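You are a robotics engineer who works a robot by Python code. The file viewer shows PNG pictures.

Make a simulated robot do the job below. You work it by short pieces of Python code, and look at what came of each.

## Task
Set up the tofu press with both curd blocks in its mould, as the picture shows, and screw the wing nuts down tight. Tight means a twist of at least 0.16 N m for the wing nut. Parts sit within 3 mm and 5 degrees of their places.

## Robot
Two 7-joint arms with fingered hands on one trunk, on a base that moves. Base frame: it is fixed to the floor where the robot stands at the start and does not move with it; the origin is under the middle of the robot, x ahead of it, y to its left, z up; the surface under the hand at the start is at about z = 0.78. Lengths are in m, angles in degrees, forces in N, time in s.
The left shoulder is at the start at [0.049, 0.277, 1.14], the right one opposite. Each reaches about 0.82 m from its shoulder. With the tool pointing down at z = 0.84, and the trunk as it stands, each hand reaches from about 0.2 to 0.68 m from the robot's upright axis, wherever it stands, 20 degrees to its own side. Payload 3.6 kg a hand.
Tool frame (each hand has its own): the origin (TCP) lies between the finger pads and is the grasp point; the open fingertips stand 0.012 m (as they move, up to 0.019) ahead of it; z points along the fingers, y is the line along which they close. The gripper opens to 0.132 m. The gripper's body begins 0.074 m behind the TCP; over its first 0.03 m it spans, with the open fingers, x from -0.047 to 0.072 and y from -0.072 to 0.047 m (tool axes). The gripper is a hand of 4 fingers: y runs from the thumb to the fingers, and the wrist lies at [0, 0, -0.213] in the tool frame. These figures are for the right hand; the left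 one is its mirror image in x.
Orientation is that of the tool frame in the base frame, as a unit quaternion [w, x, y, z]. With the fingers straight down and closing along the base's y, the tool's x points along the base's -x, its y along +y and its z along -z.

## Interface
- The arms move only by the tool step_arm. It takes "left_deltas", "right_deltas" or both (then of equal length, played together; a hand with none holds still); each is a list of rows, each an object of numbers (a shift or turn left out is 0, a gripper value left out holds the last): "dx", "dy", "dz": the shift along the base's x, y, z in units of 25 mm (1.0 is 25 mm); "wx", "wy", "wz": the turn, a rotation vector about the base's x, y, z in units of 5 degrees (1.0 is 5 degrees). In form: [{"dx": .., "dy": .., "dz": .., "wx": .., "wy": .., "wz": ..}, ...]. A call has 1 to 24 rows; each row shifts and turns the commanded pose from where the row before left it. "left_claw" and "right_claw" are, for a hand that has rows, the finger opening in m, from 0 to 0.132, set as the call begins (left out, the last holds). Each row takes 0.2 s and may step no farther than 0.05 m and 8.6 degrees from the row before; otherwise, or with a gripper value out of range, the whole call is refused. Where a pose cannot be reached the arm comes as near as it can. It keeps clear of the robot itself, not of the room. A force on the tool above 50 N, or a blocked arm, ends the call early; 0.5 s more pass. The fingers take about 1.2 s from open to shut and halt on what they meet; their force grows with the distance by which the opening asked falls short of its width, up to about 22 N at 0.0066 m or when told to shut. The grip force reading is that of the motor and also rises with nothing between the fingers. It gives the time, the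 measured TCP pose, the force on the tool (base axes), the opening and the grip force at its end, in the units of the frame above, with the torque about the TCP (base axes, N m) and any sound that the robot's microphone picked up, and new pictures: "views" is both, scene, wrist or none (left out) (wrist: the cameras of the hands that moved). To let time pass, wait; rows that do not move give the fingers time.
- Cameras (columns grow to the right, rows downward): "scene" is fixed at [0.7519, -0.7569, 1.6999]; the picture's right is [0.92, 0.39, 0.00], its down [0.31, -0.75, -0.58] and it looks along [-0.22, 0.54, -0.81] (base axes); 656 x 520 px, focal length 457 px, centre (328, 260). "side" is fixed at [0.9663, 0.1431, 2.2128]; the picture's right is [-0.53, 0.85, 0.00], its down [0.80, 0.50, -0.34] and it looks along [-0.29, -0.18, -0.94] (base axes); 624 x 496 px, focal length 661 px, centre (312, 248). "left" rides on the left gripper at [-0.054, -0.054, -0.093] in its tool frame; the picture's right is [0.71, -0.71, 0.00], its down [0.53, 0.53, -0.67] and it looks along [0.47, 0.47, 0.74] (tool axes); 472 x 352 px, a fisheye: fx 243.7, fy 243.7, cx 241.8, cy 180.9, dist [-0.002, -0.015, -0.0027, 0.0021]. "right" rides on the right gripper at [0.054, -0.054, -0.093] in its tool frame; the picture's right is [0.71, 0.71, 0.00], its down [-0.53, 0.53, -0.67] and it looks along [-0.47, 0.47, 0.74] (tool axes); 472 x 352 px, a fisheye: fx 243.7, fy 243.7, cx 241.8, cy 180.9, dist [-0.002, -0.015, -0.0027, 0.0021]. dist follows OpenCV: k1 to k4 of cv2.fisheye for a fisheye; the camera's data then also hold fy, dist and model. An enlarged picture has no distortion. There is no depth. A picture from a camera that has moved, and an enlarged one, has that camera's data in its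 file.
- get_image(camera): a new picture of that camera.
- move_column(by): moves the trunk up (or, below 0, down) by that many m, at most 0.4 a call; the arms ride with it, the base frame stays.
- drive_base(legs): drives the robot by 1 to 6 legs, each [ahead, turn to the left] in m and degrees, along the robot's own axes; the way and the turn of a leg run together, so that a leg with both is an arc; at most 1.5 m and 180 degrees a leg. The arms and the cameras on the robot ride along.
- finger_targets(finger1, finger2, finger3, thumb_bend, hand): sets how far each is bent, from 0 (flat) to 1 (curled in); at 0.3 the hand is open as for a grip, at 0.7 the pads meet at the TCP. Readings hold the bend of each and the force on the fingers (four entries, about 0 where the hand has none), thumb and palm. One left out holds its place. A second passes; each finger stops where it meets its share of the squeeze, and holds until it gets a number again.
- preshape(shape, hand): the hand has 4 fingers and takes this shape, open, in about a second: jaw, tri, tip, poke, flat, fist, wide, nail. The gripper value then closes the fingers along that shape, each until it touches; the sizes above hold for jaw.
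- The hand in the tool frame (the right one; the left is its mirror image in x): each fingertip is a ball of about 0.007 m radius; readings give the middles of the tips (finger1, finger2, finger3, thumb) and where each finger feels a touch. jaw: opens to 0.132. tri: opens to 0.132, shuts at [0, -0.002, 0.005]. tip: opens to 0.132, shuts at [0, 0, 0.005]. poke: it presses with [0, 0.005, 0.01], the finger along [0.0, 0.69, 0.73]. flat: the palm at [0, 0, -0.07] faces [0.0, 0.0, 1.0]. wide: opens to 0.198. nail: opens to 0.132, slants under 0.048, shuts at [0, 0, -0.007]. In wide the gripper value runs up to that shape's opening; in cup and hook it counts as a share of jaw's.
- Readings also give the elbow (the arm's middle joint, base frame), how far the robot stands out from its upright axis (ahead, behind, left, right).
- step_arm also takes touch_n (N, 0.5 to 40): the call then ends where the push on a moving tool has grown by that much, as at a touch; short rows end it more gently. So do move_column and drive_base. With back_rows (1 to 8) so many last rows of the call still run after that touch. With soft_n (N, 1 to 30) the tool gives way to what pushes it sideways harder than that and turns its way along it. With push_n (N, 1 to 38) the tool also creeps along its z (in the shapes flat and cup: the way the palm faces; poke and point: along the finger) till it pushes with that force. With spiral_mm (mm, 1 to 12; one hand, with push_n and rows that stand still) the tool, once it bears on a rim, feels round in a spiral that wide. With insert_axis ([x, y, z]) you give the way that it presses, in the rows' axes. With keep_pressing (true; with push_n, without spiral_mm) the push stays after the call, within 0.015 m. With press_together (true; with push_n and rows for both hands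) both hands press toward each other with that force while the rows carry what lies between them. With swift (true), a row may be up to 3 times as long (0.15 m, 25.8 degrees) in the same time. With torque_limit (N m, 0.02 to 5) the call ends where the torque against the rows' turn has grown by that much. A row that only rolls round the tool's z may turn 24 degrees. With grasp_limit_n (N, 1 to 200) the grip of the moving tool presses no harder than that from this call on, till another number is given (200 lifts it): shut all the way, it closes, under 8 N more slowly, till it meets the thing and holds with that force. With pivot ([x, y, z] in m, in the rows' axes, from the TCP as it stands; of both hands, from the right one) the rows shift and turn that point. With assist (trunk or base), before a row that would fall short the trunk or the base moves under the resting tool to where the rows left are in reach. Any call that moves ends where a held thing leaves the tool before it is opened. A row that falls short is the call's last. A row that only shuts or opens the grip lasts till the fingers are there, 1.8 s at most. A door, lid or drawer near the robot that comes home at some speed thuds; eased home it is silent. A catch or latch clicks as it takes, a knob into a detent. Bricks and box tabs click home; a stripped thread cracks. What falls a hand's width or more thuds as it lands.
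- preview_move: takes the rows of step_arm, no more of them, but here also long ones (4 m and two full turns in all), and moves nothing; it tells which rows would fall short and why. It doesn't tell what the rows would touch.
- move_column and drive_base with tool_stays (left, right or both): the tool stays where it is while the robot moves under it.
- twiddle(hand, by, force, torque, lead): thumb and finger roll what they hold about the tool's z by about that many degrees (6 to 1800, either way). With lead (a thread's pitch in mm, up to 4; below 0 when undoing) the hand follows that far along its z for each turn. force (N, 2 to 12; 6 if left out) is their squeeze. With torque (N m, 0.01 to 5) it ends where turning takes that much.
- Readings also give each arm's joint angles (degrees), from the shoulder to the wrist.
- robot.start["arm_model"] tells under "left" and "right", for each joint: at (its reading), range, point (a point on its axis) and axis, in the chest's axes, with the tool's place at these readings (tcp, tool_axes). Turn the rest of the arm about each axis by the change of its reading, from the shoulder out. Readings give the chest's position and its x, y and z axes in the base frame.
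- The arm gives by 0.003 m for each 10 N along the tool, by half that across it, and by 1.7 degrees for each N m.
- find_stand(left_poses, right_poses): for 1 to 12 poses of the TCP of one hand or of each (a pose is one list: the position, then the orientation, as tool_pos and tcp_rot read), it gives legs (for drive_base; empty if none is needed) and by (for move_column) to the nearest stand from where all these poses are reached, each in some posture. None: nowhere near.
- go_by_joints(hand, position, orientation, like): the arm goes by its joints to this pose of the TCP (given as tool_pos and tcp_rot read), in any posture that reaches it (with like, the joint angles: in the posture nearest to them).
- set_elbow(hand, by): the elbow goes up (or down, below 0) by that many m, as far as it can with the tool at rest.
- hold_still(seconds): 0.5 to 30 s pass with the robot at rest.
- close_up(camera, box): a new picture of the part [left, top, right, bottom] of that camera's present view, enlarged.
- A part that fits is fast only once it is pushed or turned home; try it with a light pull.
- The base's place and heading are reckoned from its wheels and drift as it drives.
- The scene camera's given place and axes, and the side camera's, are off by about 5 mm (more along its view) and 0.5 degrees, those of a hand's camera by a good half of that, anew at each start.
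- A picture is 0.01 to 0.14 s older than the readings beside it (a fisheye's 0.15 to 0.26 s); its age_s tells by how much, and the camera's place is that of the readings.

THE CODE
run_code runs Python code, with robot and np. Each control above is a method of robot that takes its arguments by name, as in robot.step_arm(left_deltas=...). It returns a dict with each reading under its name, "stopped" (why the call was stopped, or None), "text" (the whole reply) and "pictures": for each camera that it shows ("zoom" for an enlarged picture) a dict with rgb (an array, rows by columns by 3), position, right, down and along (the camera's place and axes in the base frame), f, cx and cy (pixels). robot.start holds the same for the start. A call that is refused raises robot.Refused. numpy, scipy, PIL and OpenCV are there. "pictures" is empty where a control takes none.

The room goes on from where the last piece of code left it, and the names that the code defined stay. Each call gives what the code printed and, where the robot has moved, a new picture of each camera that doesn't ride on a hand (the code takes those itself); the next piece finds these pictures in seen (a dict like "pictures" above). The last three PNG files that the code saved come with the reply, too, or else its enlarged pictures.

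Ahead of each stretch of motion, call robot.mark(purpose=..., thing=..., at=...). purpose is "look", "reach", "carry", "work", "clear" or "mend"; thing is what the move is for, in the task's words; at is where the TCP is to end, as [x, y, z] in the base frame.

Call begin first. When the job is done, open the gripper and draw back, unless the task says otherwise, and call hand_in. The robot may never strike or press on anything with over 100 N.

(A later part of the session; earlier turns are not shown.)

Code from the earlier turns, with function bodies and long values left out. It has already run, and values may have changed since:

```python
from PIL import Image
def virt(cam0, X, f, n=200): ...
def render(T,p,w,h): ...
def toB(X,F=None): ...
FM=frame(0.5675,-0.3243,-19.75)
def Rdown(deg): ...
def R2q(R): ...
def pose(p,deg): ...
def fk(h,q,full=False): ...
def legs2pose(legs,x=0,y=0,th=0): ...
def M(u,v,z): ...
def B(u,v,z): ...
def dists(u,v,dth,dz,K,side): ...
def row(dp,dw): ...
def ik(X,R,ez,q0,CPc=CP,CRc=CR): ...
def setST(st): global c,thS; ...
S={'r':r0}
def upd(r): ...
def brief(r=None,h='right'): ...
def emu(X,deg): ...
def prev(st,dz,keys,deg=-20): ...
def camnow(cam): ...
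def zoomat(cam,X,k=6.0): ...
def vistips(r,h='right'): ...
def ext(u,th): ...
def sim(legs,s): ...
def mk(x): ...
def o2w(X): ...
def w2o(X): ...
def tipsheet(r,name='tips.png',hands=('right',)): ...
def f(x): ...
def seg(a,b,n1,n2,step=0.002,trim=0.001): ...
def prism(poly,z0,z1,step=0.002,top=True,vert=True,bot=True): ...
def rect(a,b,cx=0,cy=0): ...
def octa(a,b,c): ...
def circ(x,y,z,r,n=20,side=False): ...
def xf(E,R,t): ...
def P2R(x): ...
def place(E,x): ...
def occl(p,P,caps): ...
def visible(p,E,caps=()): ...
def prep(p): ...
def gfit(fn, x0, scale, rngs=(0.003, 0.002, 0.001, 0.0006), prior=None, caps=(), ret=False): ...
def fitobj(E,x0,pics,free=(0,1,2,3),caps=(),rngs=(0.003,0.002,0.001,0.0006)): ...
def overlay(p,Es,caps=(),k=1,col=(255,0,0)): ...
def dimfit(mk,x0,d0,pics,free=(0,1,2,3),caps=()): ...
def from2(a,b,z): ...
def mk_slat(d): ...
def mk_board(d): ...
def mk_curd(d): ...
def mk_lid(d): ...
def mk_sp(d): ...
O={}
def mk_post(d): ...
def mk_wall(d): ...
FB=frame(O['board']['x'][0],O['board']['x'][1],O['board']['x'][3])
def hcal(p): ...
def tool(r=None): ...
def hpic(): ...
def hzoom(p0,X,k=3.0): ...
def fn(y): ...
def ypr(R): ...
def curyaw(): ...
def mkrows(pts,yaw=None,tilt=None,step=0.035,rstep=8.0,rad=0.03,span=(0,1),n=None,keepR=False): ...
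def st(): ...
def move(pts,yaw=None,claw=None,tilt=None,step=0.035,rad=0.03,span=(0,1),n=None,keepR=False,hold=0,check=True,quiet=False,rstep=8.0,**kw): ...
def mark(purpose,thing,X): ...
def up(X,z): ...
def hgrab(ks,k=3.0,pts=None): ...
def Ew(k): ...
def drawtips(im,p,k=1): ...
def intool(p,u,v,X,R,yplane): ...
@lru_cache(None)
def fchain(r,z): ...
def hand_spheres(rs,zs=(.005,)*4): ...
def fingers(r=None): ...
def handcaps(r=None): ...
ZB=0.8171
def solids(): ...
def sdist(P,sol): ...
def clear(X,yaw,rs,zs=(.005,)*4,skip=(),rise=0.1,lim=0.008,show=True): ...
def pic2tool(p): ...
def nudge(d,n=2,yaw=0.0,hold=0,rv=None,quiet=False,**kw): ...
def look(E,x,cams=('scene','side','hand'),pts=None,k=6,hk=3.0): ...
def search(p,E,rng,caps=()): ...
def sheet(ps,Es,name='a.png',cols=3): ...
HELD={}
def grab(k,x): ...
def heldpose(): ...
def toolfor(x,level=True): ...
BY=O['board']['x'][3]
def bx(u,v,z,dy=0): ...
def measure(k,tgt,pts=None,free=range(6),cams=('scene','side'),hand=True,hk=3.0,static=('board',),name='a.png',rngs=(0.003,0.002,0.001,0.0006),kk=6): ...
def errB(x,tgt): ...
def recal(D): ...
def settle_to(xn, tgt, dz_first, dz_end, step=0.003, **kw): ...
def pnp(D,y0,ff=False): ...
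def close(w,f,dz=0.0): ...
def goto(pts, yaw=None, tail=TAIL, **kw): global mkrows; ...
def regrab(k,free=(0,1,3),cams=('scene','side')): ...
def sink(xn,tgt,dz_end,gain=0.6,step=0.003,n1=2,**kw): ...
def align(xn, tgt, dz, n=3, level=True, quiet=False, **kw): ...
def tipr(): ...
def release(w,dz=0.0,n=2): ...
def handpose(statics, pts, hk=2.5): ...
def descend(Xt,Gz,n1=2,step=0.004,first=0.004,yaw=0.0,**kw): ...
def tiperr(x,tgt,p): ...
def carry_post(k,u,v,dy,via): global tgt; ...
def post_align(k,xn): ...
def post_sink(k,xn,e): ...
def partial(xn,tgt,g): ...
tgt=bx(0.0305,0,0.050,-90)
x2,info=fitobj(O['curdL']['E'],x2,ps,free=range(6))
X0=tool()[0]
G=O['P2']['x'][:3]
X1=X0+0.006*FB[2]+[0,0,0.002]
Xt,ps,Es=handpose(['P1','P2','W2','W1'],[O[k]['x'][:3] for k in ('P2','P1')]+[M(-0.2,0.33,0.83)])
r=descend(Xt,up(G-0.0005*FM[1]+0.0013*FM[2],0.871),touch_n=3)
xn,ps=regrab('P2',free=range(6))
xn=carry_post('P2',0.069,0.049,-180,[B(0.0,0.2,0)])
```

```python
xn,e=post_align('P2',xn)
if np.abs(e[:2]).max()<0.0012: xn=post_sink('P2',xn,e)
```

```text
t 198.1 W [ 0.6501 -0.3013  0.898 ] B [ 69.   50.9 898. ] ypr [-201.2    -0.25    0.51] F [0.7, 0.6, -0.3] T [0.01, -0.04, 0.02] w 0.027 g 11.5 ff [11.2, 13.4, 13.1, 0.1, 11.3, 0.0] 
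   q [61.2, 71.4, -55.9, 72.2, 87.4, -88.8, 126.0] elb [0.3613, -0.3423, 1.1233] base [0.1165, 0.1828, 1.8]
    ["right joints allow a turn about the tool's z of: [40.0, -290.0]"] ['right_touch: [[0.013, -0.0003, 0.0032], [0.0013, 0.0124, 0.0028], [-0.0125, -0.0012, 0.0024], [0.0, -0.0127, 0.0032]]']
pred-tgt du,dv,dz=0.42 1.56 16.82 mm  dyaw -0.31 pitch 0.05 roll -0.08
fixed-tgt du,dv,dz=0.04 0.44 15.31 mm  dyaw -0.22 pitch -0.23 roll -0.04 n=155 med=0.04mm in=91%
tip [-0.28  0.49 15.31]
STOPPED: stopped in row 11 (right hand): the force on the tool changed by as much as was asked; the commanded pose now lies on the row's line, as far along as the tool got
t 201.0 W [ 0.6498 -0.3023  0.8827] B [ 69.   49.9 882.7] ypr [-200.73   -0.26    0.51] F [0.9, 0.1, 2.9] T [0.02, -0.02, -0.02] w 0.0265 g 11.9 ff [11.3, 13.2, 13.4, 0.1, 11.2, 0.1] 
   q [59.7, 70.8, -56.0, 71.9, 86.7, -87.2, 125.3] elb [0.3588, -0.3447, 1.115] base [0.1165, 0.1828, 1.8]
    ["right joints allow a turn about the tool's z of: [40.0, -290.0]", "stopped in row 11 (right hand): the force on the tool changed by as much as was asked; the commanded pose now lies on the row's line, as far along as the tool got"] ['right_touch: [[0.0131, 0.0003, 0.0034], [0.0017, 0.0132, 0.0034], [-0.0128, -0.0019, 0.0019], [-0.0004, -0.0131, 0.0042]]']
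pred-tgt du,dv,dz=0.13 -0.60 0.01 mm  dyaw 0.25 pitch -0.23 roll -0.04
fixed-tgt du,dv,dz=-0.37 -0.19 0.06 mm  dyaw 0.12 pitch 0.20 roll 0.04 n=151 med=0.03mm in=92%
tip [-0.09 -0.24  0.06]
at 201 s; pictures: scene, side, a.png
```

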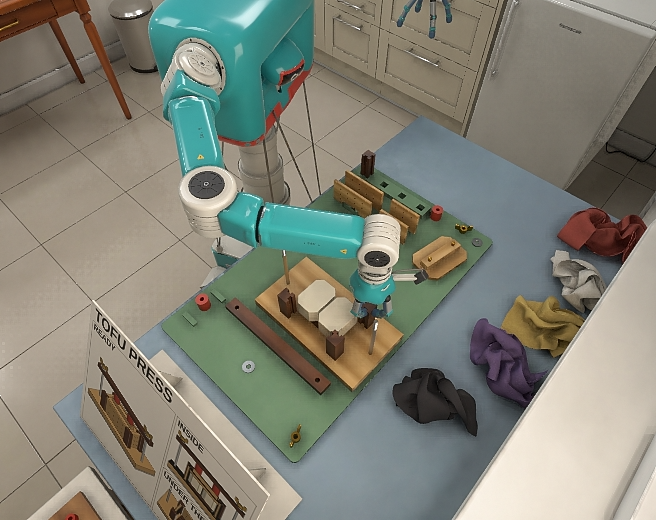

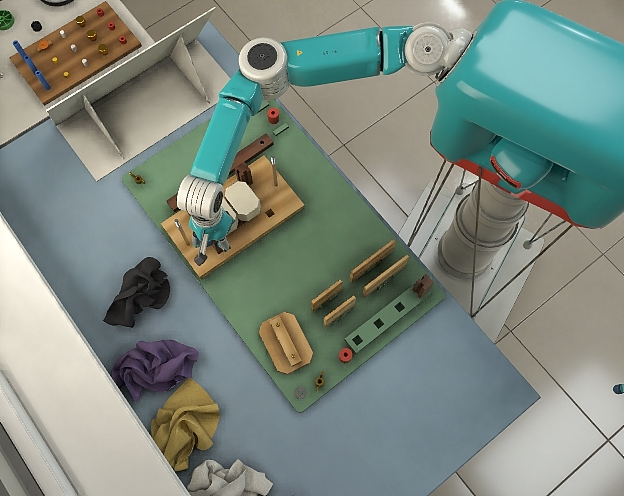

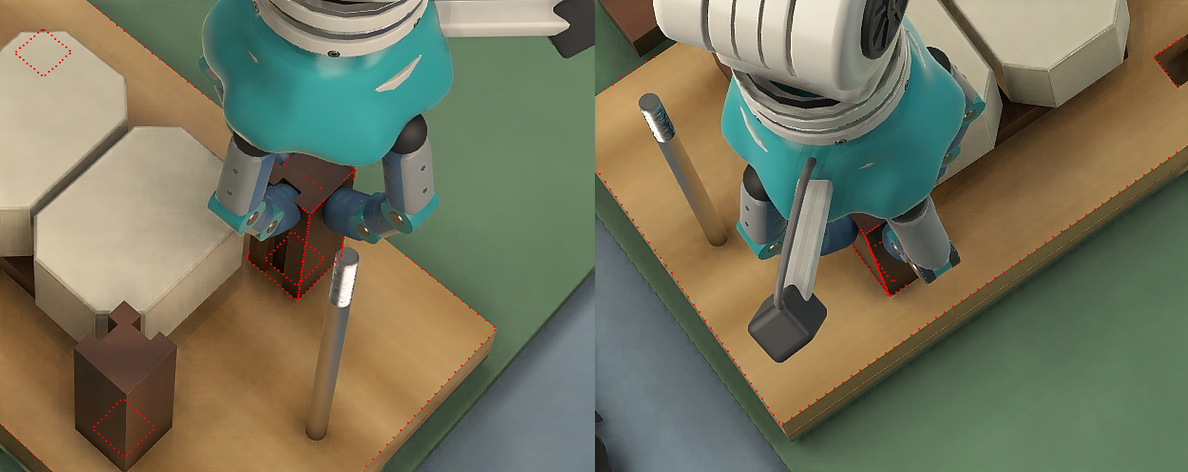

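```python
O['P2']['x']=xn.copy()
X0=tool()[0]; mark('clear','corner post',up(X0,0.92)); release(0.046,0.001,n=3)
assert max(S['r']['right_finger forces'])<0.3
G=O['P1']['x'][:3]; clear(up(G,0.870),-109.5,0.046)
mark('reach','corner post',up(G,0.870))
goto([up(X0,0.925),up(G,0.925),up(G,0.889)],yaw=-109.5,span=(0.2,0.9),step=0.035,rad=0.025); print(tipr())
Xt,ps,Es=handpose(['P1','W2','W1'],[G,M(-0.2,0.33,0.83)],hk=2)
print('true err',np.round((toB(Xt)-toB(G))*1000,1))
Xm=(Xt+tool()[0])/2; Gp=G-0.0008*FM[1]+0.0008*FM[2]; Xm[:2]=Gp[:2]+0.6*(Xm[:2]-Gp[:2])
r=descend(Xm,up(Gp,0.870),step=0.005)
close(0.012,12); print(tipr())
xn,ps=regrab('P1',free=range(6)); O['P1']['x']=xn
xn=carry_post('P1',-0.069,0.049,-90,[])
```

```text
released: w 0.0458 tips [27.8 30.2 30.4 29.6] ff [0.1, 0.0, 0.0, 0.1, 0.0, 0.0] None F [0.0, 0.2, -0.6]
{}
t 207.8 W [0.4943 0.1271 0.8901] B [-229.5  395.6  890.1] ypr [-109.69    0.16   -0.03] F [0.7, -0.1, 0.2] T [-0.01, 0.01, 0.0] w 0.0457 g 0.0 ff [0.0, 0.1, 0.1, 0.0, 0.0, 0.0] 
   q [74.6, 32.0, -65.4, 110.6, 79.9, -96.8, 111.9] elb [0.4729, -0.1601, 1.0774] base [0.1165, 0.1828, 1.8]
    ["right joints allow a turn about the tool's z of: [60.0, -280.0]"] []
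   err [ 0.3 -0.4  1.1]
[29.6 30.2 30.4 29.6]
hand-cam shift [1.97 0.93 2.36] [-0.53 -0.07  0.06] n=589 med=0.08mm in=85%
true err [ 1.8  1.1 19.1]
t 209.3 W [0.4925 0.1284 0.8692] B [-231.6  396.1  869.2] ypr [-109.69    0.16   -0.03] F [0.3, 0.3, -0.7] T [0.02, 0.01, 0.01] w 0.0457 g 0.0 ff [0.0, 0.0, 0.1, 0.1, 0.0, 0.0] 
   q [72.7, 31.5, -67.2, 110.1, 77.3, -95.2, 111.4] elb [0.4711, -0.1579, 1.0647] base [0.1165, 0.1828, 1.8]
    ["right joints allow a turn about the tool's z of: [60.0, -280.0]"] []
   err [-1.1 -0.6 -0.8] tips [29.6 30.2 30.4 29.6]
t 211.4 W [0.4922 0.1269 0.8693] B [-231.4  394.6  869.3] ypr [-109.69    0.07   -0.09] F [-0.3, -0.2, 0.0] T [0.02, 0.02, 0.03] w 0.0202 g 11.5 ff [12.4, 14.1, 11.6, 0.1, 12.1, 0.0] 
   q [72.6, 31.5, -67.2, 110.1, 77.2, -95.2, 111.4] elb [0.4707, -0.1589, 1.0604] base [0.1165, 0.1828, 1.8]
    ["right joints allow a turn about the tool's z of: [60.0, -280.0]"] ['right_mean force: [-0.01, 0.3, 0.07]', 'right_touch: [[0.0129, -0.0004, 0.0057], [0.0012, 0.0122, 0.0022], [-0.0131, -0.0027, 0.0051], [0.0, -0.0121, 0.0052]]']
[17.  13.1 15.2 15.6]
moved du,dv,dz=-0.17 -0.91 0.47 mm  dyaw -0.93 pitch 0.31 roll 0.57 n=203 med=0.04mm in=95%
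in hand [ 0.4  1.4 -4.6] -0.77
yaw -110.1412422710905
t 216.5 W [ 0.52   -0.254   0.9028] B [-69.4  48.8 902.8] ypr [-109.94    0.19    0.13] F [-0.2, 1.0, 0.0] T [-0.01, -0.01, 0.01] w 0.0202 g 11.9 ff [12.5, 13.8, 11.5, 0.0, 12.1, 0.1] 
   q [48.9, 92.3, -51.7, 112.8, 93.5, -80.5, 55.3] elb [0.268, -0.3945, 1.1632] base [0.1165, 0.1828, 1.8]
    ["right joints allow a turn about the tool's z of: [110.0, -220.0]"] ['right_touch: [[0.0128, -0.0001, 0.0052], [0.0018, 0.0131, 0.0037], [-0.0134, -0.003, 0.0052], [-0.0001, -0.0126, 0.0047]]']
   err [ 1.1  0.2 -1.8]
pred-tgt du,dv,dz=1.05 0.21 20.25 mm  dyaw 0.20 pitch 0.19 roll 0.13
fixed-tgt du,dv,dz=0.69 -0.33 21.19 mm  dyaw -0.39 pitch 0.67 roll 0.60 n=194 med=0.05mm in=96%
tip [ 1.54  0.6  21.2 ]
at 217 s; pictures: scene, side, a.png
```

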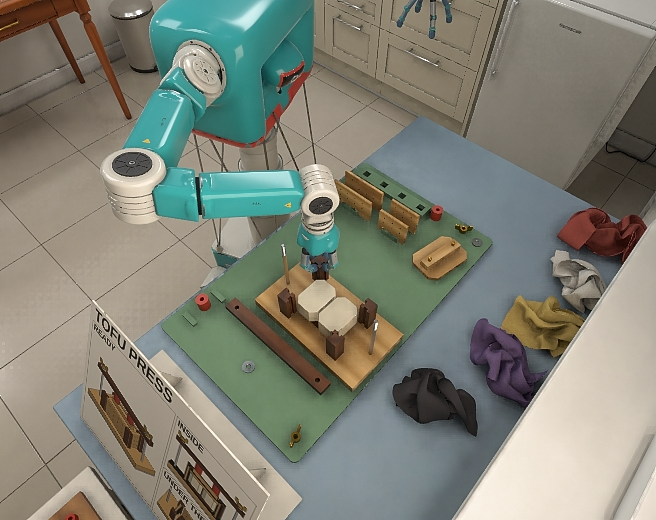

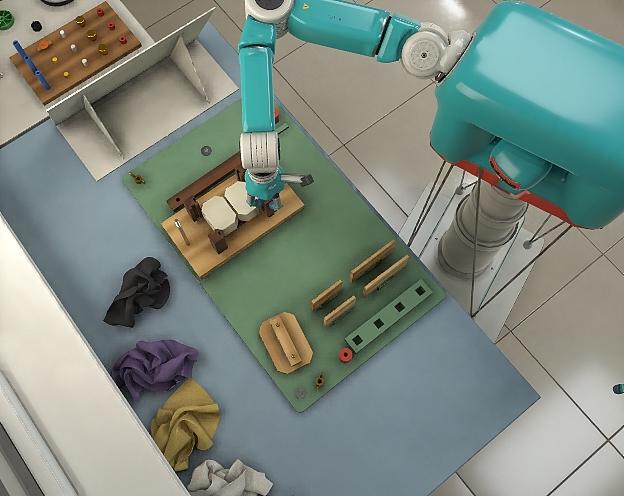

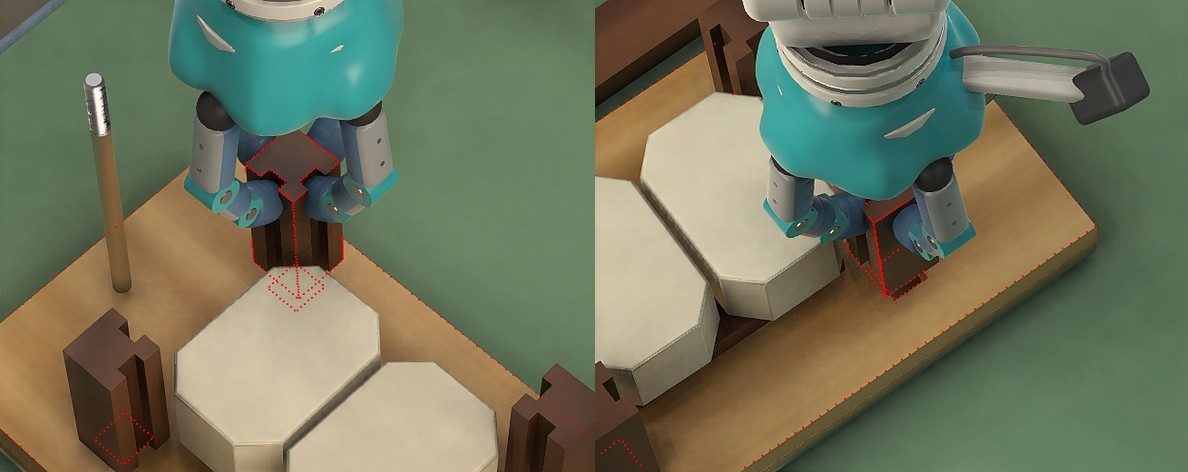

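```python
xn,e=post_align('P1',xn)
if np.abs(e[:2]).max()<0.0012: xn=post_sink('P1',xn,e)
```

```text
t 217.8 W [ 0.5181 -0.253   0.8973] B [-71.5  49.  897.3] ypr [-109.53   -0.43   -0.58] F [-0.3, 0.1, 0.1] T [-0.02, 0.01, 0.01] w 0.0207 g 12.0 ff [12.1, 13.8, 10.7, 0.0, 12.7, 0.0] 
   q [48.9, 91.3, -52.1, 112.5, 92.9, -81.2, 55.2] elb [0.2715, -0.3947, 1.1598] base [0.1165, 0.1828, 1.8]
    ["right joints allow a turn about the tool's z of: [110.0, -220.0]"] ['right_touch: [[0.0137, 0.0004, 0.0057], [0.0026, 0.0129, 0.0038], [-0.0135, -0.003, 0.0037], [-0.0004, -0.012, 0.0051]]']
pred-tgt du,dv,dz=-1.37 -0.01 15.68 mm  dyaw 0.02 pitch 0.04 roll -0.10
fixed-tgt du,dv,dz=-0.30 0.66 15.71 mm  dyaw 0.33 pitch -0.40 roll -1.09 n=179 med=0.06mm in=94%
tip [-1.82  0.1  15.72]
at 218 s; pictures: scene, side, a.png
```

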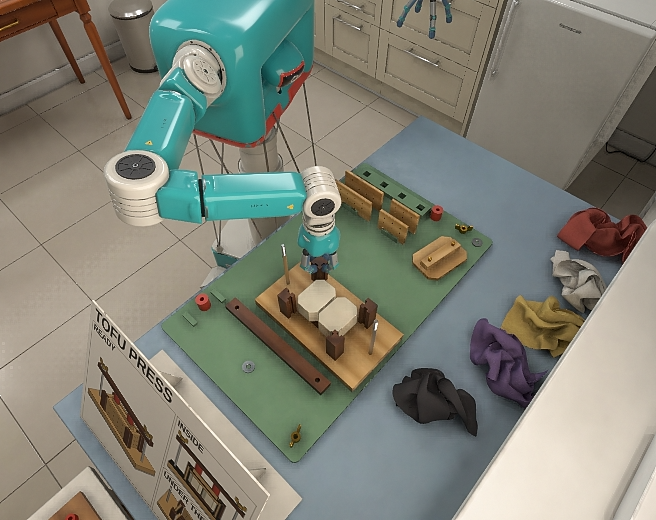

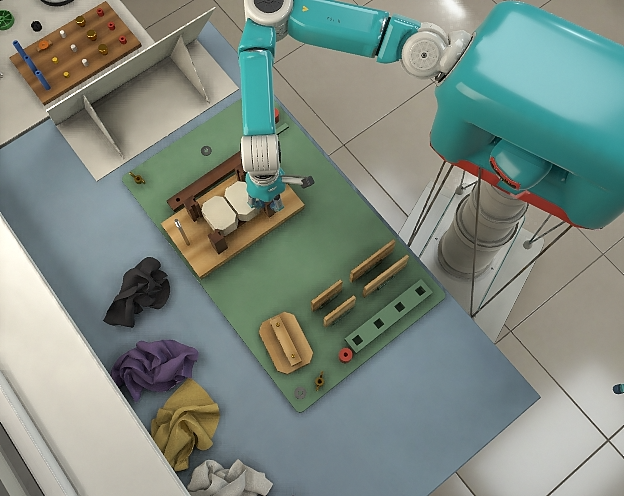

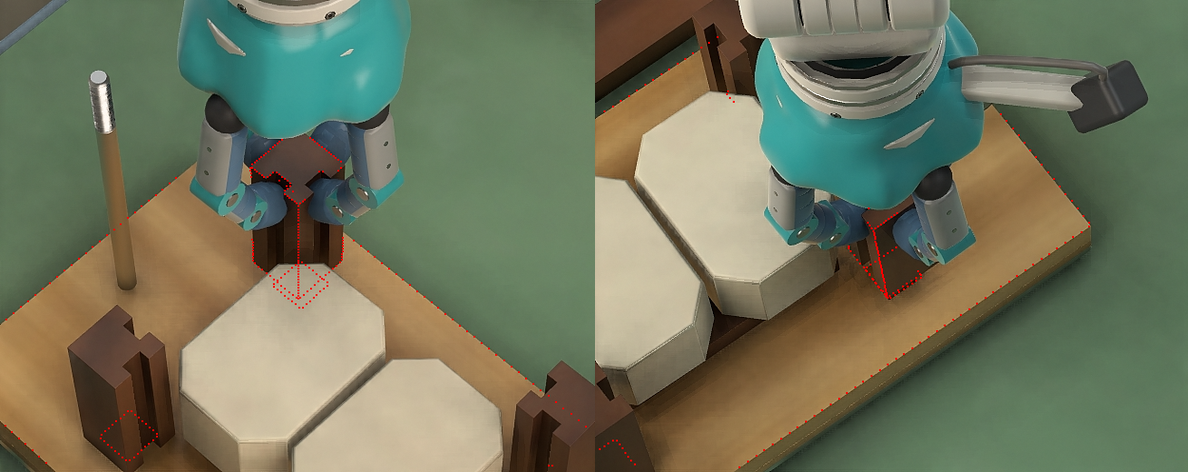

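```python
nudge(-0.7*e[0]*FB[1]+[0,0,-0.0015],n=2,hold=1)
xn=measure('P1',tgt,pts=[[0,0,-0.05]],hand=False); e=tiperr(xn,tgt,[0,0,-0.08]); print('tip',np.round(1000*e,2)); grab('P1',xn)
if np.abs(e[:2]).max()<0.0011: xn=post_sink('P1',xn,e)
```

```text
t 218.9 W [ 0.5201 -0.2531  0.8962] B [-69.6  49.6 896.2] ypr [-109.53   -0.34   -0.52] F [-0.4, -0.1, 0.0] T [-0.01, 0.02, 0.02] w 0.0209 g 11.9 ff [12.3, 13.8, 11.4, 0.0, 12.5, 0.0] 
   q [48.9, 91.1, -52.1, 112.0, 92.8, -81.2, 54.9] elb [0.2722, -0.3923, 1.1602] base [0.1165, 0.1828, 1.8]
    ["right joints allow a turn about the tool's z of: [110.0, -220.0]"] ['right_touch: [[0.0125, -0.0005, 0.0052], [0.002, 0.0132, 0.0045], [-0.0127, -0.0036, 0.0041], [0.0001, -0.0121, 0.0048]]']
pred-tgt du,dv,dz=1.59 1.28 14.61 mm  dyaw 0.33 pitch -0.30 roll -1.02
fixed-tgt du,dv,dz=1.33 0.35 15.03 mm  dyaw 0.09 pitch -0.64 roll -0.19 n=182 med=0.06mm in=96%
tip [ 1.07 -0.55 15.03]
STOPPED: stopped in row 11 (right hand): the force on the tool changed by as much as was asked; the commanded pose now lies on the row's line, as far along as the tool got
t 221.7 W [ 0.5187 -0.2533  0.8819] B [-70.8  49.  881.9] ypr [-109.53   -0.34   -0.52] F [0.6, -1.2, 3.0] T [-0.04, 0.0, 0.07] w 0.0209 g 11.5 ff [12.9, 14.5, 11.3, 0.0, 12.8, 0.0] 
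   q [47.3, 90.3, -52.8, 112.1, 91.1, -79.4, 55.4] elb [0.273, -0.3902, 1.1491] base [0.1165, 0.1828, 1.8]
    ["right joints allow a turn about the tool's z of: [110.0, -220.0]", "stopped in row 11 (right hand): the force on the tool changed by as much as was asked; the commanded pose now lies on the row's line, as far along as the tool got"] ['right_touch: [[0.0129, -0.0004, 0.0044], [0.0019, 0.0128, 0.0039], [-0.0129, -0.0039, 0.0044], [-0.0001, -0.0119, 0.0054]]']
pred-tgt du,dv,dz=0.10 -0.34 0.73 mm  dyaw 0.09 pitch -0.64 roll -0.19
fixed-tgt du,dv,dz=-0.55 0.42 -0.11 mm  dyaw 0.08 pitch -0.24 roll 0.37 n=166 med=0.06mm in=94%
tip [-0.03  0.08 -0.11]
at 222 s; pictures: scene, side, a.png
```

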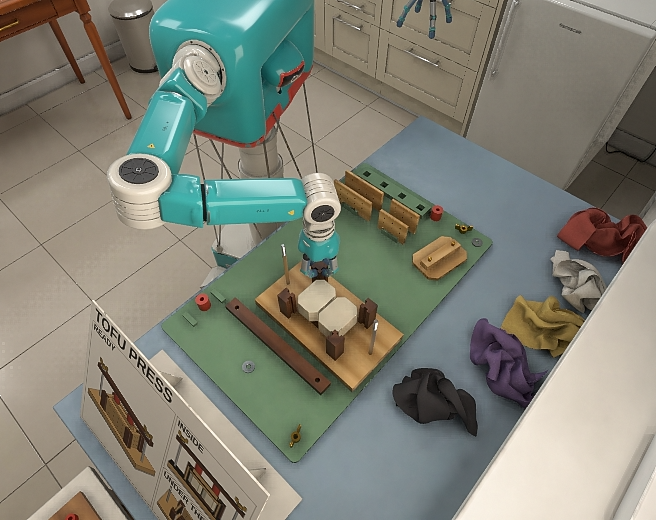

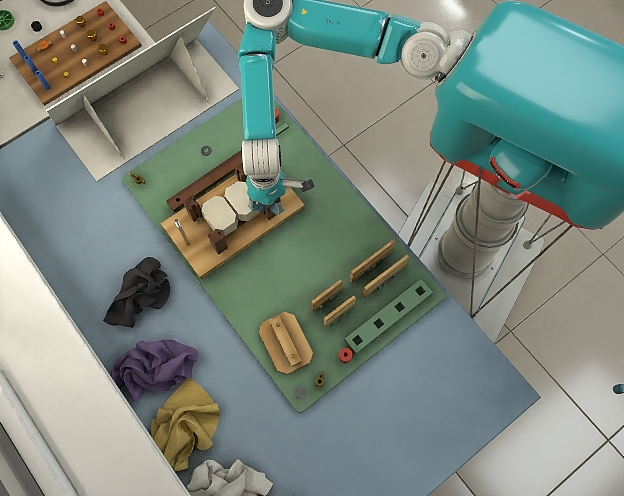

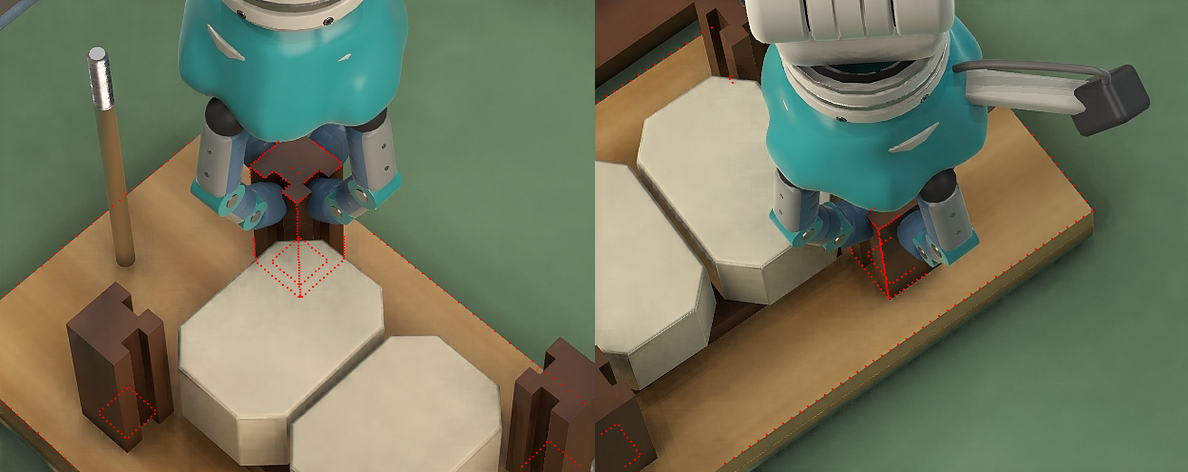

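```python
O['P1']['x']=xn.copy()
def mk_wall2(d): return prism(rect(d[0],d[1]),-d[2],-0.001,0.002,top=True)
for k in ('W1','W2','W3','W4'): O[k]['E']=mk_wall2(O[k]['d'])
X0=tool()[0]; mark('clear','corner post',up(X0,0.92)); release(0.044,0.001,n=3)
assert max(S['r']['right_finger forces'])<0.3
ZG=0.8575-0.002
clear(up(O['W1']['x'],ZG),-64.75,0.032,lim=0.012)
for (u,v,y) in ((0,-0.049,BY-45),(0.069,0,BY-135),(-0.069,0,BY-135)):
    clear(B(u,v,ZB+0.068-0.002),y,0.030,lim=0.012)
def reach_wall(k,via,zt=0.92):
    X0=tool()[0]; G=O[k]['x'][:3]; nm='long wall' if k in ('W1','W2') else 'short wall'
    mark('reach',nm,up(G,ZG))
    move([up(X0,zt)]+via+[up((X0+G)/2,zt)],yaw=(curyaw()-64.75)/2,span=(0.3,1),quiet=True,rad=0.025) if False else None
    goto([up(X0,zt)]+via+[up(G,zt-0.01),up(G,0.876)],yaw=-64.75,span=(0.2,0.9),step=0.035,rad=0.025); print(tipr())
    x=O[k]['x']; st_=[q for q in ('W1','W2','W3','W4') if abs(toB(O[q]['x'][:3])[1])>0.2]
    Xt,ps,Es=handpose(st_,[x[:3]+P2R(x)@[s,0,-0.02] for s in (-0.04,0.04)],hk=2)
    print('true err',np.round((toB(Xt)-toB(G))*1000,1)); sheet(ps,[Es]); return Xt
Xt=reach_wall('W1',[])
```

```text
released: w 0.0449 tips [28.5 31.  28.4 28.4] ff [0.0, 0.0, 0.0, 0.0, 0.1, 0.0] None F [0.2, 0.2, 0.5]
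{'W1': (4.9, 'tip2'), 'W2': (4.7, 'f2.2')}
{'curdL': (3.3, 'tip2'), 'curdR': (3.5, 'tip1')}
{'rod': (5.7, 'palm'), 'curdL': (3.3, 'tip3'), 'P2': (5.9, 'f4.2'), 'P4': (6.1, 'f3.2')}
{'rod': (5.9, 'palm'), 'curdR': (3.5, 'tip1'), 'P1': (6.1, 'f4.2'), 'P3': (5.6, 'f2.2')}
t 226.8 W [0.4983 0.0046 0.8751] B [-182.   282.6  875.1] ypr [-64.67   0.06   0.1 ] F [0.0, 0.3, 0.4] T [0.02, 0.02, 0.0] w 0.0449 g 0.0 ff [0.0, 0.0, 0.1, 0.0, 0.1, 0.0] 
   q [64.1, 52.8, -61.6, 122.1, 79.2, -93.9, 55.9] elb [0.4206, -0.2737, 1.0746] base [0.1165, 0.1828, 1.8]
    ["right joints allow a turn about the tool's z of: [120.0, -230.0]"] []
   err [ 0.5  0.6 -0.9]
[28.5 29.4 29.1 28.4]
hand-cam shift [-0.13  0.31  1.91] [-0.38  0.01  0.05] n=797 med=0.12mm in=77%
true err [ 0.2  0.9 19.5]
at 227 s; pictures: scene, side, a.png
```

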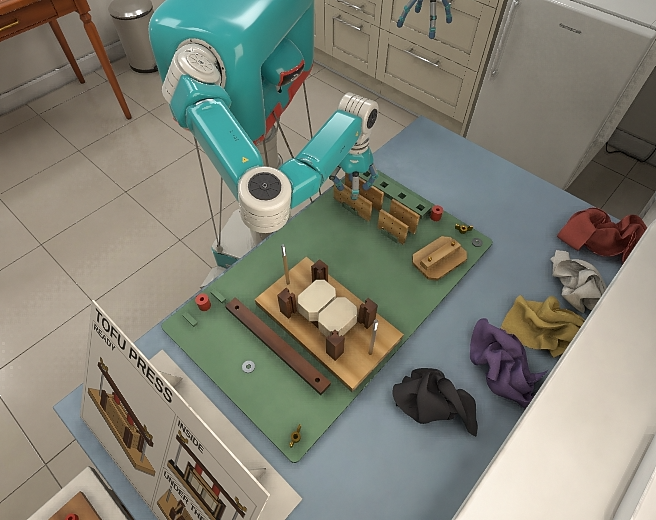

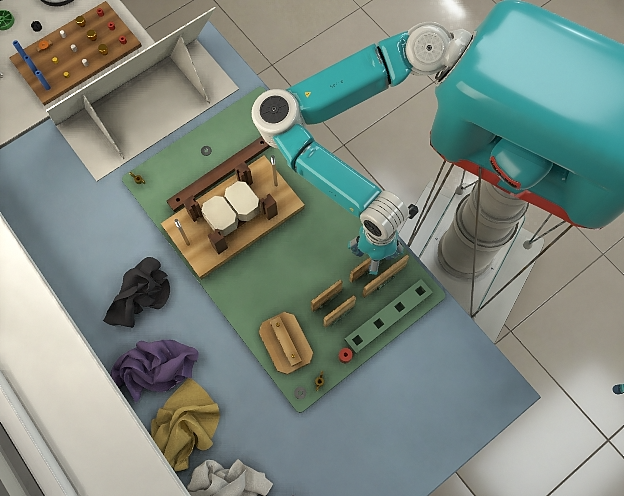

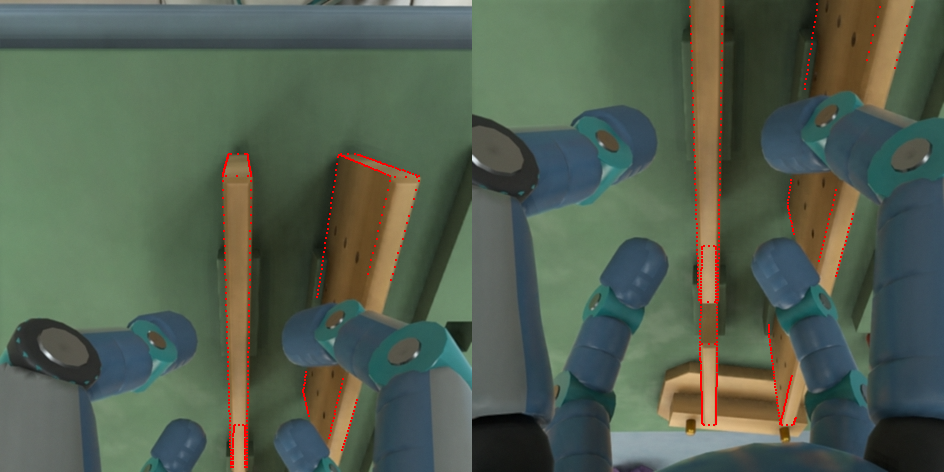

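```python
def grip_wall(k,Xt,g=0.6):
    G=O[k]['x'][:3]; Xm=(Xt+tool()[0])/2; Xm[:2]=G[:2]+g*(Xm[:2]-G[:2])
    r=descend(Xm,up(G,ZG),step=0.005,right_claw=0.032,touch_n=3); assert not r.get('stopped')
    close(0.0,14); print(tipr())
    x,ps=regrab(k,free=range(6)); O[k]['x']=x; sheet(ps,[place(O[k]['E'],x)]); return x
def werr(k,x):
    L=O[k]['d'][0]/2; a=tiperr(x,tgt,[-L,0,-0.068]); b=tiperr(x,tgt,[L,0,-0.068]); print('bottom corners',np.round(a*1000,2),np.round(b*1000,2)); return a,b
def wmeasure(k,**kw):
    x=measure(k,tgt,pts=[[0,0,-0.04]],hand=False,static=('P1','P2','P3','P4'),**kw); grab(k,x); werr(k,x); return x
def carry_wall(k,u,v,dy,via=()):
    global tgt
    HELD['R']=Rdown(curyaw()).T@P2R([0,0,0,HELD['dy']+curyaw(),0,0]); HELD['t'][:2]*=0.5
    tgt=bx(u,v,0.068,dy); Xh,yh,T=toolfor(tgt+[0,0,0.079,0,0,0],False); print('yaw',yh)
    mark('carry','long wall' if k in ('W1','W2') else 'short wall',toolfor(tgt,False)[0])
    X0=tool()[0]; zt=0.985
    goto([up(X0,X0[2]+0.03),up(X0,0.955)]+[up(p,zt) for p in via]+[up(Xh,zt),Xh],yaw=yh,span=(0.25,0.85),step=0.035,rad=0.03,tail=[0.006,0.004,0.003,0.002])
    return wmeasure(k,rngs=(0.004,0.003,0.002,0.001,0.0006))
xn=grip_wall('W1',Xt)
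xn=carry_wall('W1',0,-0.049,0,[B(-0.02,0.13,0)])
```

```text
t 228.3 W [0.4978 0.004  0.8554] B [-182.3  281.8  855.4] ypr [-64.67   0.     0.  ] F [-0.1, 0.1, -0.2] T [-0.02, -0.01, 0.02] w 0.0312 g 0.0 ff [0.0, 0.0, 0.1, 0.0, 0.0, 0.0] 
   q [62.3, 52.0, -63.1, 120.9, 76.4, -92.4, 55.1] elb [0.4188, -0.2762, 1.0636] base [0.1165, 0.1828, 1.8]
    ["right joints allow a turn about the tool's z of: [120.0, -230.0]"] []
   err [ 0.2 -0.1 -0.1] tips [21.7 23.4 22.7 22.3]
t 229.9 W [0.4979 0.004  0.8555] B [-182.2  281.9  855.5] ypr [-64.67   0.06   0.1 ] F [-0.7, -0.3, 0.5] T [0.01, 0.01, 0.04] w 0.0108 g 13.3 ff [12.3, 14.0, 12.5, 0.0, 13.8, 0.1] 
   q [62.3, 52.0, -63.1, 120.9, 76.4, -92.4, 55.1] elb [0.4188, -0.2762, 1.0636] base [0.1165, 0.1828, 1.8]
    ["right joints allow a turn about the tool's z of: [120.0, -230.0]"] ['right_mean force: [0.06, -0.07, 0.19]', 'right_touch: [[0.0093, -0.0028, 0.0049], [-0.0034, 0.0079, 0.0048], [-0.0085, 0.0025, 0.0059], [0.003, -0.0077, 0.0048]]']
[11.5 10.7 10.2 11. ]
moved du,dv,dz=0.01 0.99 0.74 mm  dyaw -0.78 pitch 0.57 roll -0.47 n=300 med=0.10mm in=78%
in hand [ 1.   0.6 -2.8] 44.15
yaw -65.06950059079638
t 234.3 W [ 0.5497 -0.3702  0.9604] B [ -0.2 -49.2 960.4] ypr [-65.34  -0.16  -0.03] F [-0.7, -0.3, -0.8] T [-0.01, 0.0, -0.01] w 0.0108 g 14.2 ff [13.3, 15.4, 13.9, 0.2, 14.8, 0.1] 
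   q [47.8, 94.4, -44.6, 89.8, 97.9, -88.9, -13.6] elb [0.2615, -0.3965, 1.1753] base [0.1165, 0.1828, 1.8]
    ["right joints allow a turn about the tool's z of: [180.0, -150.0]"] ['right_touch: [[0.009, -0.0027, 0.005], [-0.0015, 0.0078, 0.0045], [-0.0101, 0.0026, 0.0055], [0.003, -0.0081, 0.0049]]']
   err [-0.4  0.3 -1. ]
pred-tgt du,dv,dz=-0.39 0.35 78.03 mm  dyaw -0.27 pitch -0.09 roll -0.14
fixed-tgt du,dv,dz=-1.57 0.90 77.07 mm  dyaw 0.09 pitch 0.41 roll -0.69 n=352 med=0.07mm in=89%
bottom corners [-2.06 -0.02 77.51] [-2.06  0.17 76.65]
at 234 s; pictures: scene, side, a.png
```

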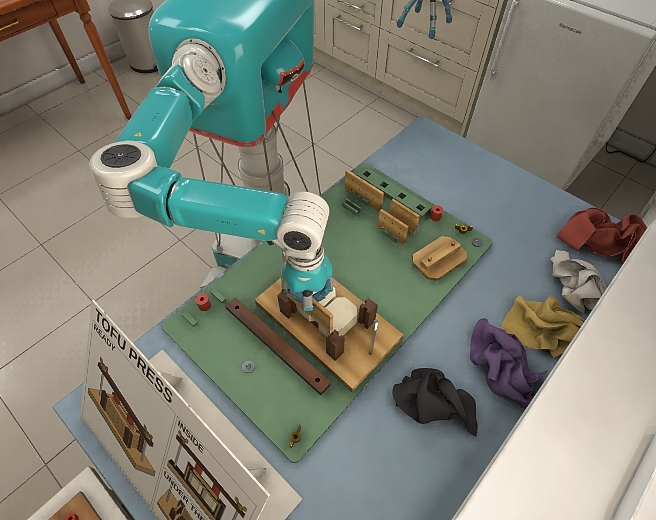

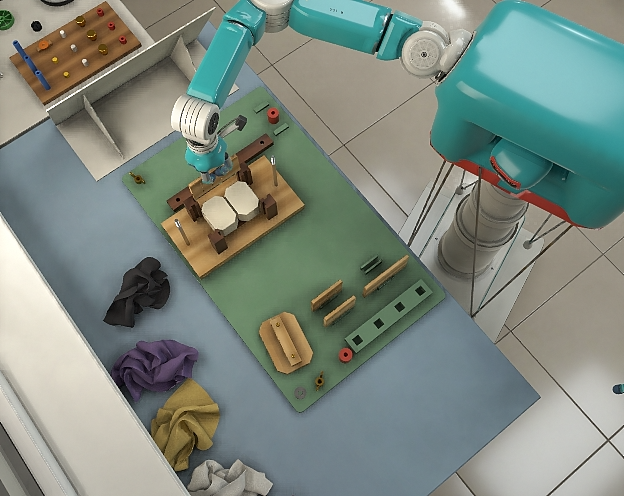

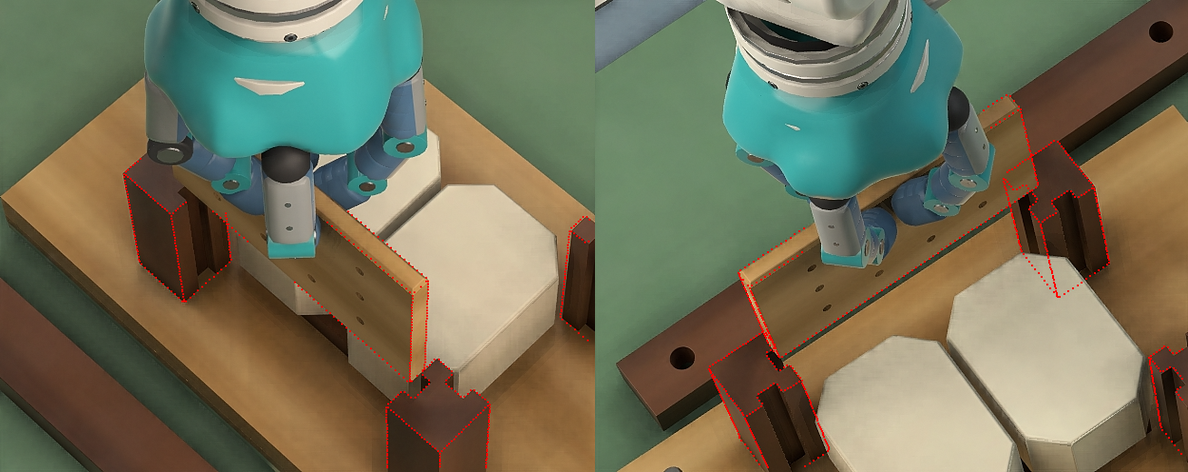

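```python
import inspect
mark('carry','long wall',toolfor(tgt,False)[0])
t2=partial(xn,tgt,0.8)
align(xn,t2,0.0725,n=3,level=True)
xn=wmeasure('W1')
```

```text
t 235.5 W [ 0.5516 -0.3709  0.9569] B [  1.8 -49.2 956.9] ypr [-65.24   0.2    0.96] F [0.4, 0.4, -0.1] T [-0.01, -0.01, 0.04] w 0.0108 g 13.4 ff [13.3, 15.4, 13.9, 0.1, 14.8, 0.1] 
   q [47.0, 94.5, -44.5, 89.6, 98.4, -87.6, -14.2] elb [0.2586, -0.3952, 1.1767] base [0.1165, 0.1828, 1.8]
    ["right joints allow a turn about the tool's z of: [180.0, -150.0]"] ['right_touch: [[0.009, -0.0028, 0.0055], [-0.0017, 0.0086, 0.0051], [-0.0088, 0.0033, 0.0059], [0.0037, -0.0081, 0.0047]]']
pred-tgt du,dv,dz=0.44 0.89 73.58 mm  dyaw 0.19 pitch -0.03 roll 0.27
fixed-tgt du,dv,dz=-0.34 0.18 73.24 mm  dyaw 0.05 pitch -0.11 roll 0.42 n=349 med=0.07mm in=91%
bottom corners [-0.21  0.63 73.13] [-0.21  0.74 73.36]
at 235 s; pictures: scene, side, a.png
```

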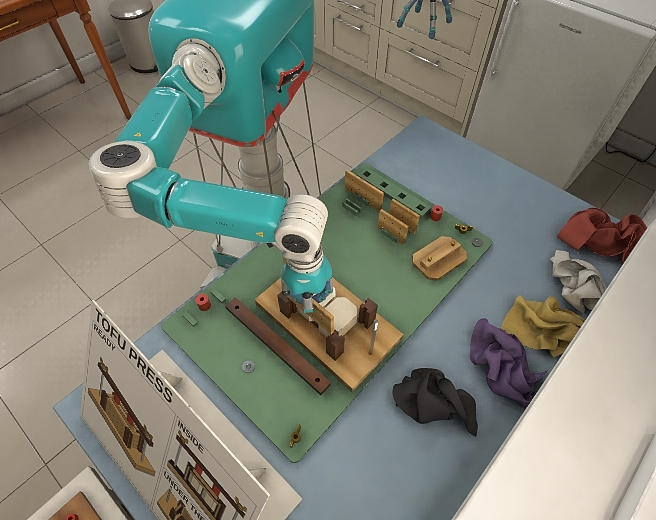

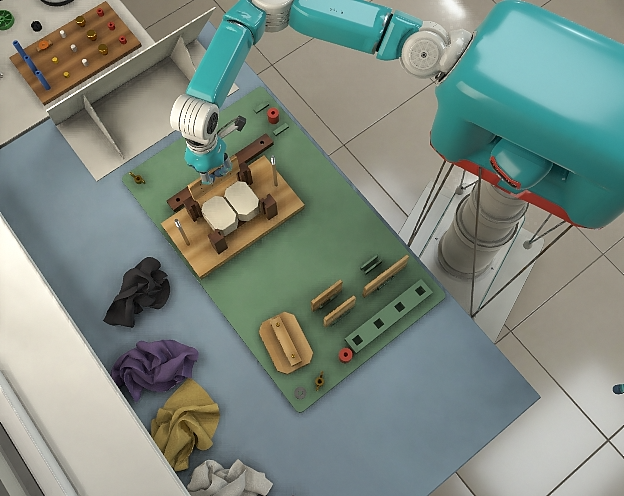

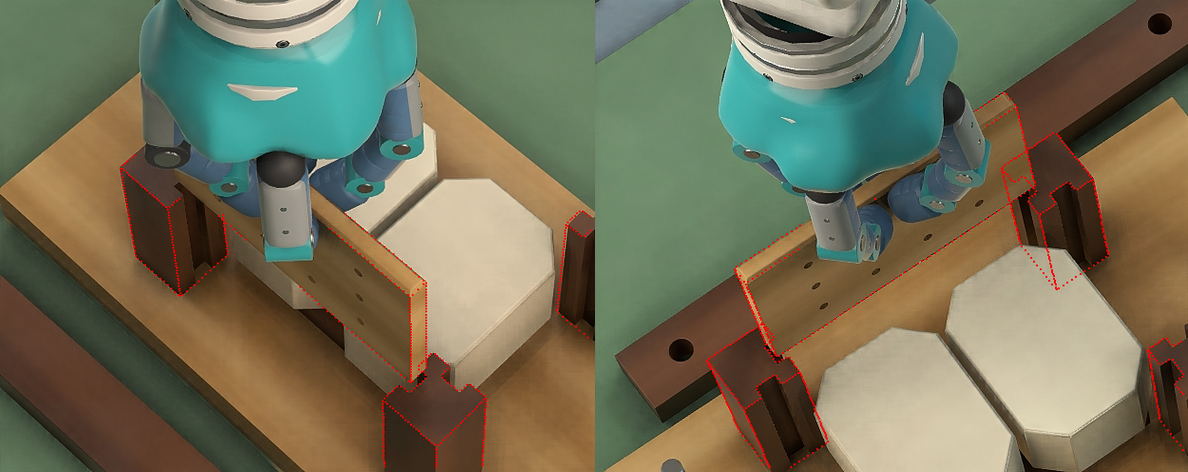

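```python
mark('work','long wall',toolfor(tgt,False)[0])
t2=tgt.copy(); t2[:3]+=-0.0004*FB[2]
r=sink(xn,t2,0.055,gain=0.8,step=0.003,touch_n=4)
xn=wmeasure('W1')
```

```text
STOPPED: stopped in row 7 (right hand): the force on the tool changed by as much as was asked; the commanded pose now lies on the row's line, as far along as the tool got
t 237.4 W [ 0.5501 -0.3713  0.9483] B [  0.5 -50.1 948.3] ypr [-65.08   0.33   0.74] F [0.9, 0.0, 1.6] T [0.01, 0.09, -0.02] w 0.0111 g 13.7 ff [17.0, 15.8, 14.0, 0.0, 18.7, 0.1] 
   q [51.0, 95.6, -50.5, 89.5, 99.9, -85.6, -14.8] elb [0.2604, -0.3968, 1.1779] base [0.1165, 0.1828, 1.8]
    ["right joints allow a turn about the tool's z of: [180.0, -150.0]", "stopped in row 7 (right hand): the force on the tool changed by as much as was asked; the commanded pose now lies on the row's line, as far along as the tool got"] ['right_touch: [[0.0093, -0.003, 0.0052], [-0.003, 0.0083, 0.0062], [-0.0082, 0.0031, 0.0057], [0.0022, -0.008, 0.0052]]']
pred-tgt du,dv,dz=-1.59 -0.73 64.65 mm  dyaw 0.21 pitch 0.14 roll 0.36
fixed-tgt du,dv,dz=0.70 -1.00 65.13 mm  dyaw 0.44 pitch 5.26 roll -0.69 n=310 med=0.08mm in=78%
bottom corners [-5.27 -2.33 70.97] [-5.78 -1.41 59.88]
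at 237 s; pictures: scene, side, a.png
```

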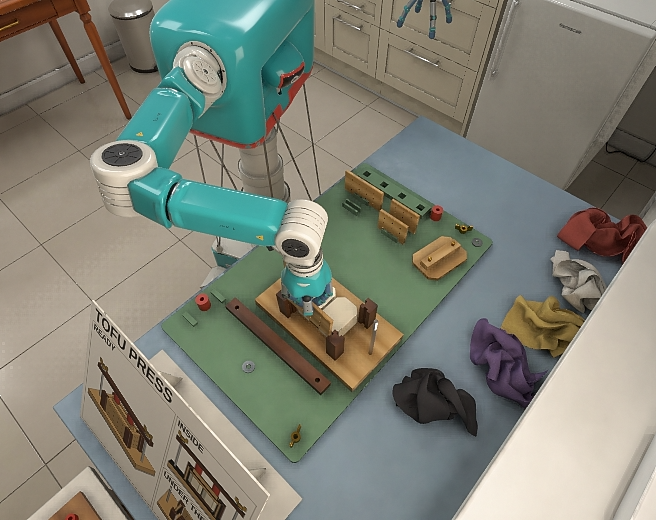

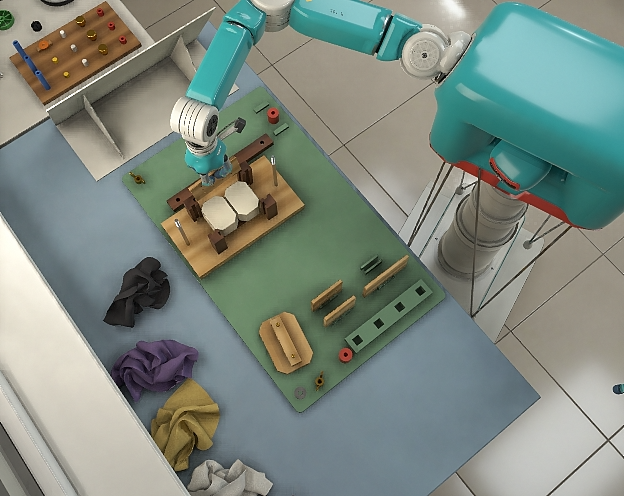

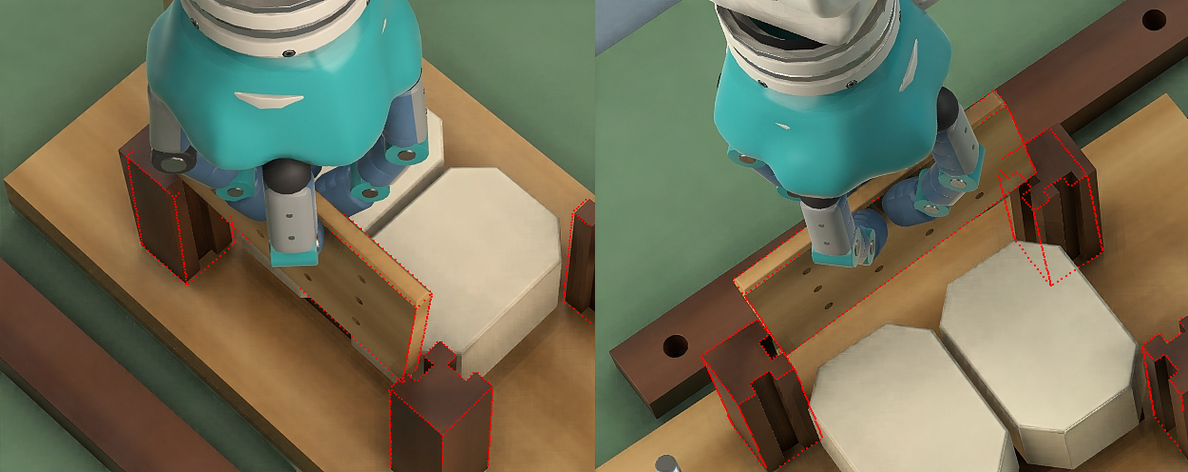

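```python
for k in ('P1','P2','P3','P4'):
    x=O[k]['x']; ps=look(None,x,cams=('scene','side'),pts=[x[:3]-[0,0,0.02]])
    xq,info=fitobj(O[k]['E'],x,ps,free=range(6))
    print(k,'B',np.round(toB(x[:3])*1000,2),np.round(x[3:]-[BY,0,0],2),'-> now',np.round(toB(xq[:3])*1000,2),np.round(xq[3:]-[BY,0,0],2),info)
print(O['W1'].get('d'),O['P1'].get('d'))
print(np.round(O['P1']['E'][:,:6]*1000,2)[:40] if O['P1']['E'].ndim==2 else O['P1']['E'].shape)
ims=[]
for cam in ('scene','side'):
    for u in (-0.061,0.061):
        X=B(u,-0.049,ZB+0.07); t=zoomat(cam,X); p=virt(camnow(cam),X,9000,450); ims.append(Image.fromarray(render([t],p,450,450)))
sh=Image.new('RGB',(900,900))
for i,im in enumerate(ims): sh.paste(im,((i%2)*450,(i//2)*450))
sh.save('b.png')
```

```text
P1 B [-69.55  49.42 886.99] [-89.92  -0.24   0.37] -> now [-68.88  49.77 887.85] [-90.08  -0.07   0.13] n=212 med=0.04mm in=93%
P2 B [ 68.63  48.81 887.16] [-179.88    0.2     0.04] -> now [ 68.97  49.33 887.14] [-179.3     0.17    0.14] n=424 med=0.05mm in=97%
P3 B [-68.48 -48.61 887.17] [ 0.25  0.13 -0.21] -> now [-72.91 -49.   887.6 ] [-0.27 -2.96 -0.18] n=283 med=0.07mm in=94%
P4 B [ 68.84 -49.01 887.07] [90.16  0.01 -0.12] -> now [ 68.8  -49.05 887.07] [89.62  0.22 -0.16] n=427 med=0.06mm in=93%
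[0.1209 0.0077 0.0666] [0.0258 0.0092 0.0049 0.0698]
[[  -11.9    -12.9      0.    1000.       0.       0.  ]
 [  -10.65   -12.9      0.    1000.       0.       0.  ]
 [   -9.4    -12.9      0.    1000.       0.       0.  ]
 [   -8.14   -12.9      0.    1000.       0.       0.  ]
 [   -6.89   -12.9      0.    1000.       0.       0.  ]
 [   -5.64   -12.9      0.    1000.       0.       0.  ]
 [   -4.38   -12.9      0.    1000.       0.       0.  ]
 [   -3.13   -12.9      0.    1000.       0.       0.  ]
 [   -1.88   -12.9      0.    1000.       0.       0.  ]
 [   -0.63   -12.9      0.    1000.       0.       0.  ]
 [    0.63   -12.9      0.    1000.       0.       0.  ]
 [    1.88   -12.9      0.    1000.       0.       0.  ]
 [    3.13   -12.9      0.    1000.       0.       0.  ]
 [    4.38   -12.9      0.    1000.       0.       0.  ]
 [    5.64   -12.9      0.    1000.       0.       0.  ]
 [    6.89   -12.9      0.    1000.       0.       0.  ]
 [    8.14   -12.9      0.    1000.       0.       0.  ]
 [    9.4    -12.9      0.    1000.       0.       0.  ]
 [   10.65   -12.9      0.    1000.       0.       0.  ]
 [   11.9    -12.9      0.    1000.       0.       0.  ]
 [   12.9    -11.9      0.       0.    1000.       0.  ]
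 [   12.9    -10.64     0.       0.    1000.       0.  ]
 [   12.9     -9.38     0.       0.    1000.       0.  ]
 [   12.9     -8.11     0.       0.    1000.       0.  ]
 [   12.9     -6.85     0.       0.    1000.       0.  ]
 [   12.9     -5.59     0.       0.    1000.       0.  ]
 [   11.9     -4.59     0.   -1000.       0.       0.  ]
 [   10.43    -4.59     0.   -1000.       0.       0.  ]
 [    8.95    -4.59     0.   -1000.       0.       0.  ]
 [    7.95    -3.59     0.       0.    1000.       0.  ]
 [    7.95    -2.15     0.       0.    1000.       0.  ]
 [    7.95    -0.72     0.       0.    1000.       0.  ]
 [    7.95     0.72     0.       0.    1000.       0.  ]
 [    7.95     2.15     0.       0.    1000.       0.  ]
 [    7.95     3.59     0.       0.    1000.       0.  ]
 [    8.95     4.59     0.    1000.       0.       0.  ]
 [   10.43     4.59     0.    1000.       0.       0.  ]
 [   11.9      4.59     0.    1000.       0.       0.  ]
 [   12.9      5.59     0.       0.    1000.       0.  ]
 [   12.9      6.85     0.       0.    1000.       0.  ]]
at 237 s; pictures: b.png
```

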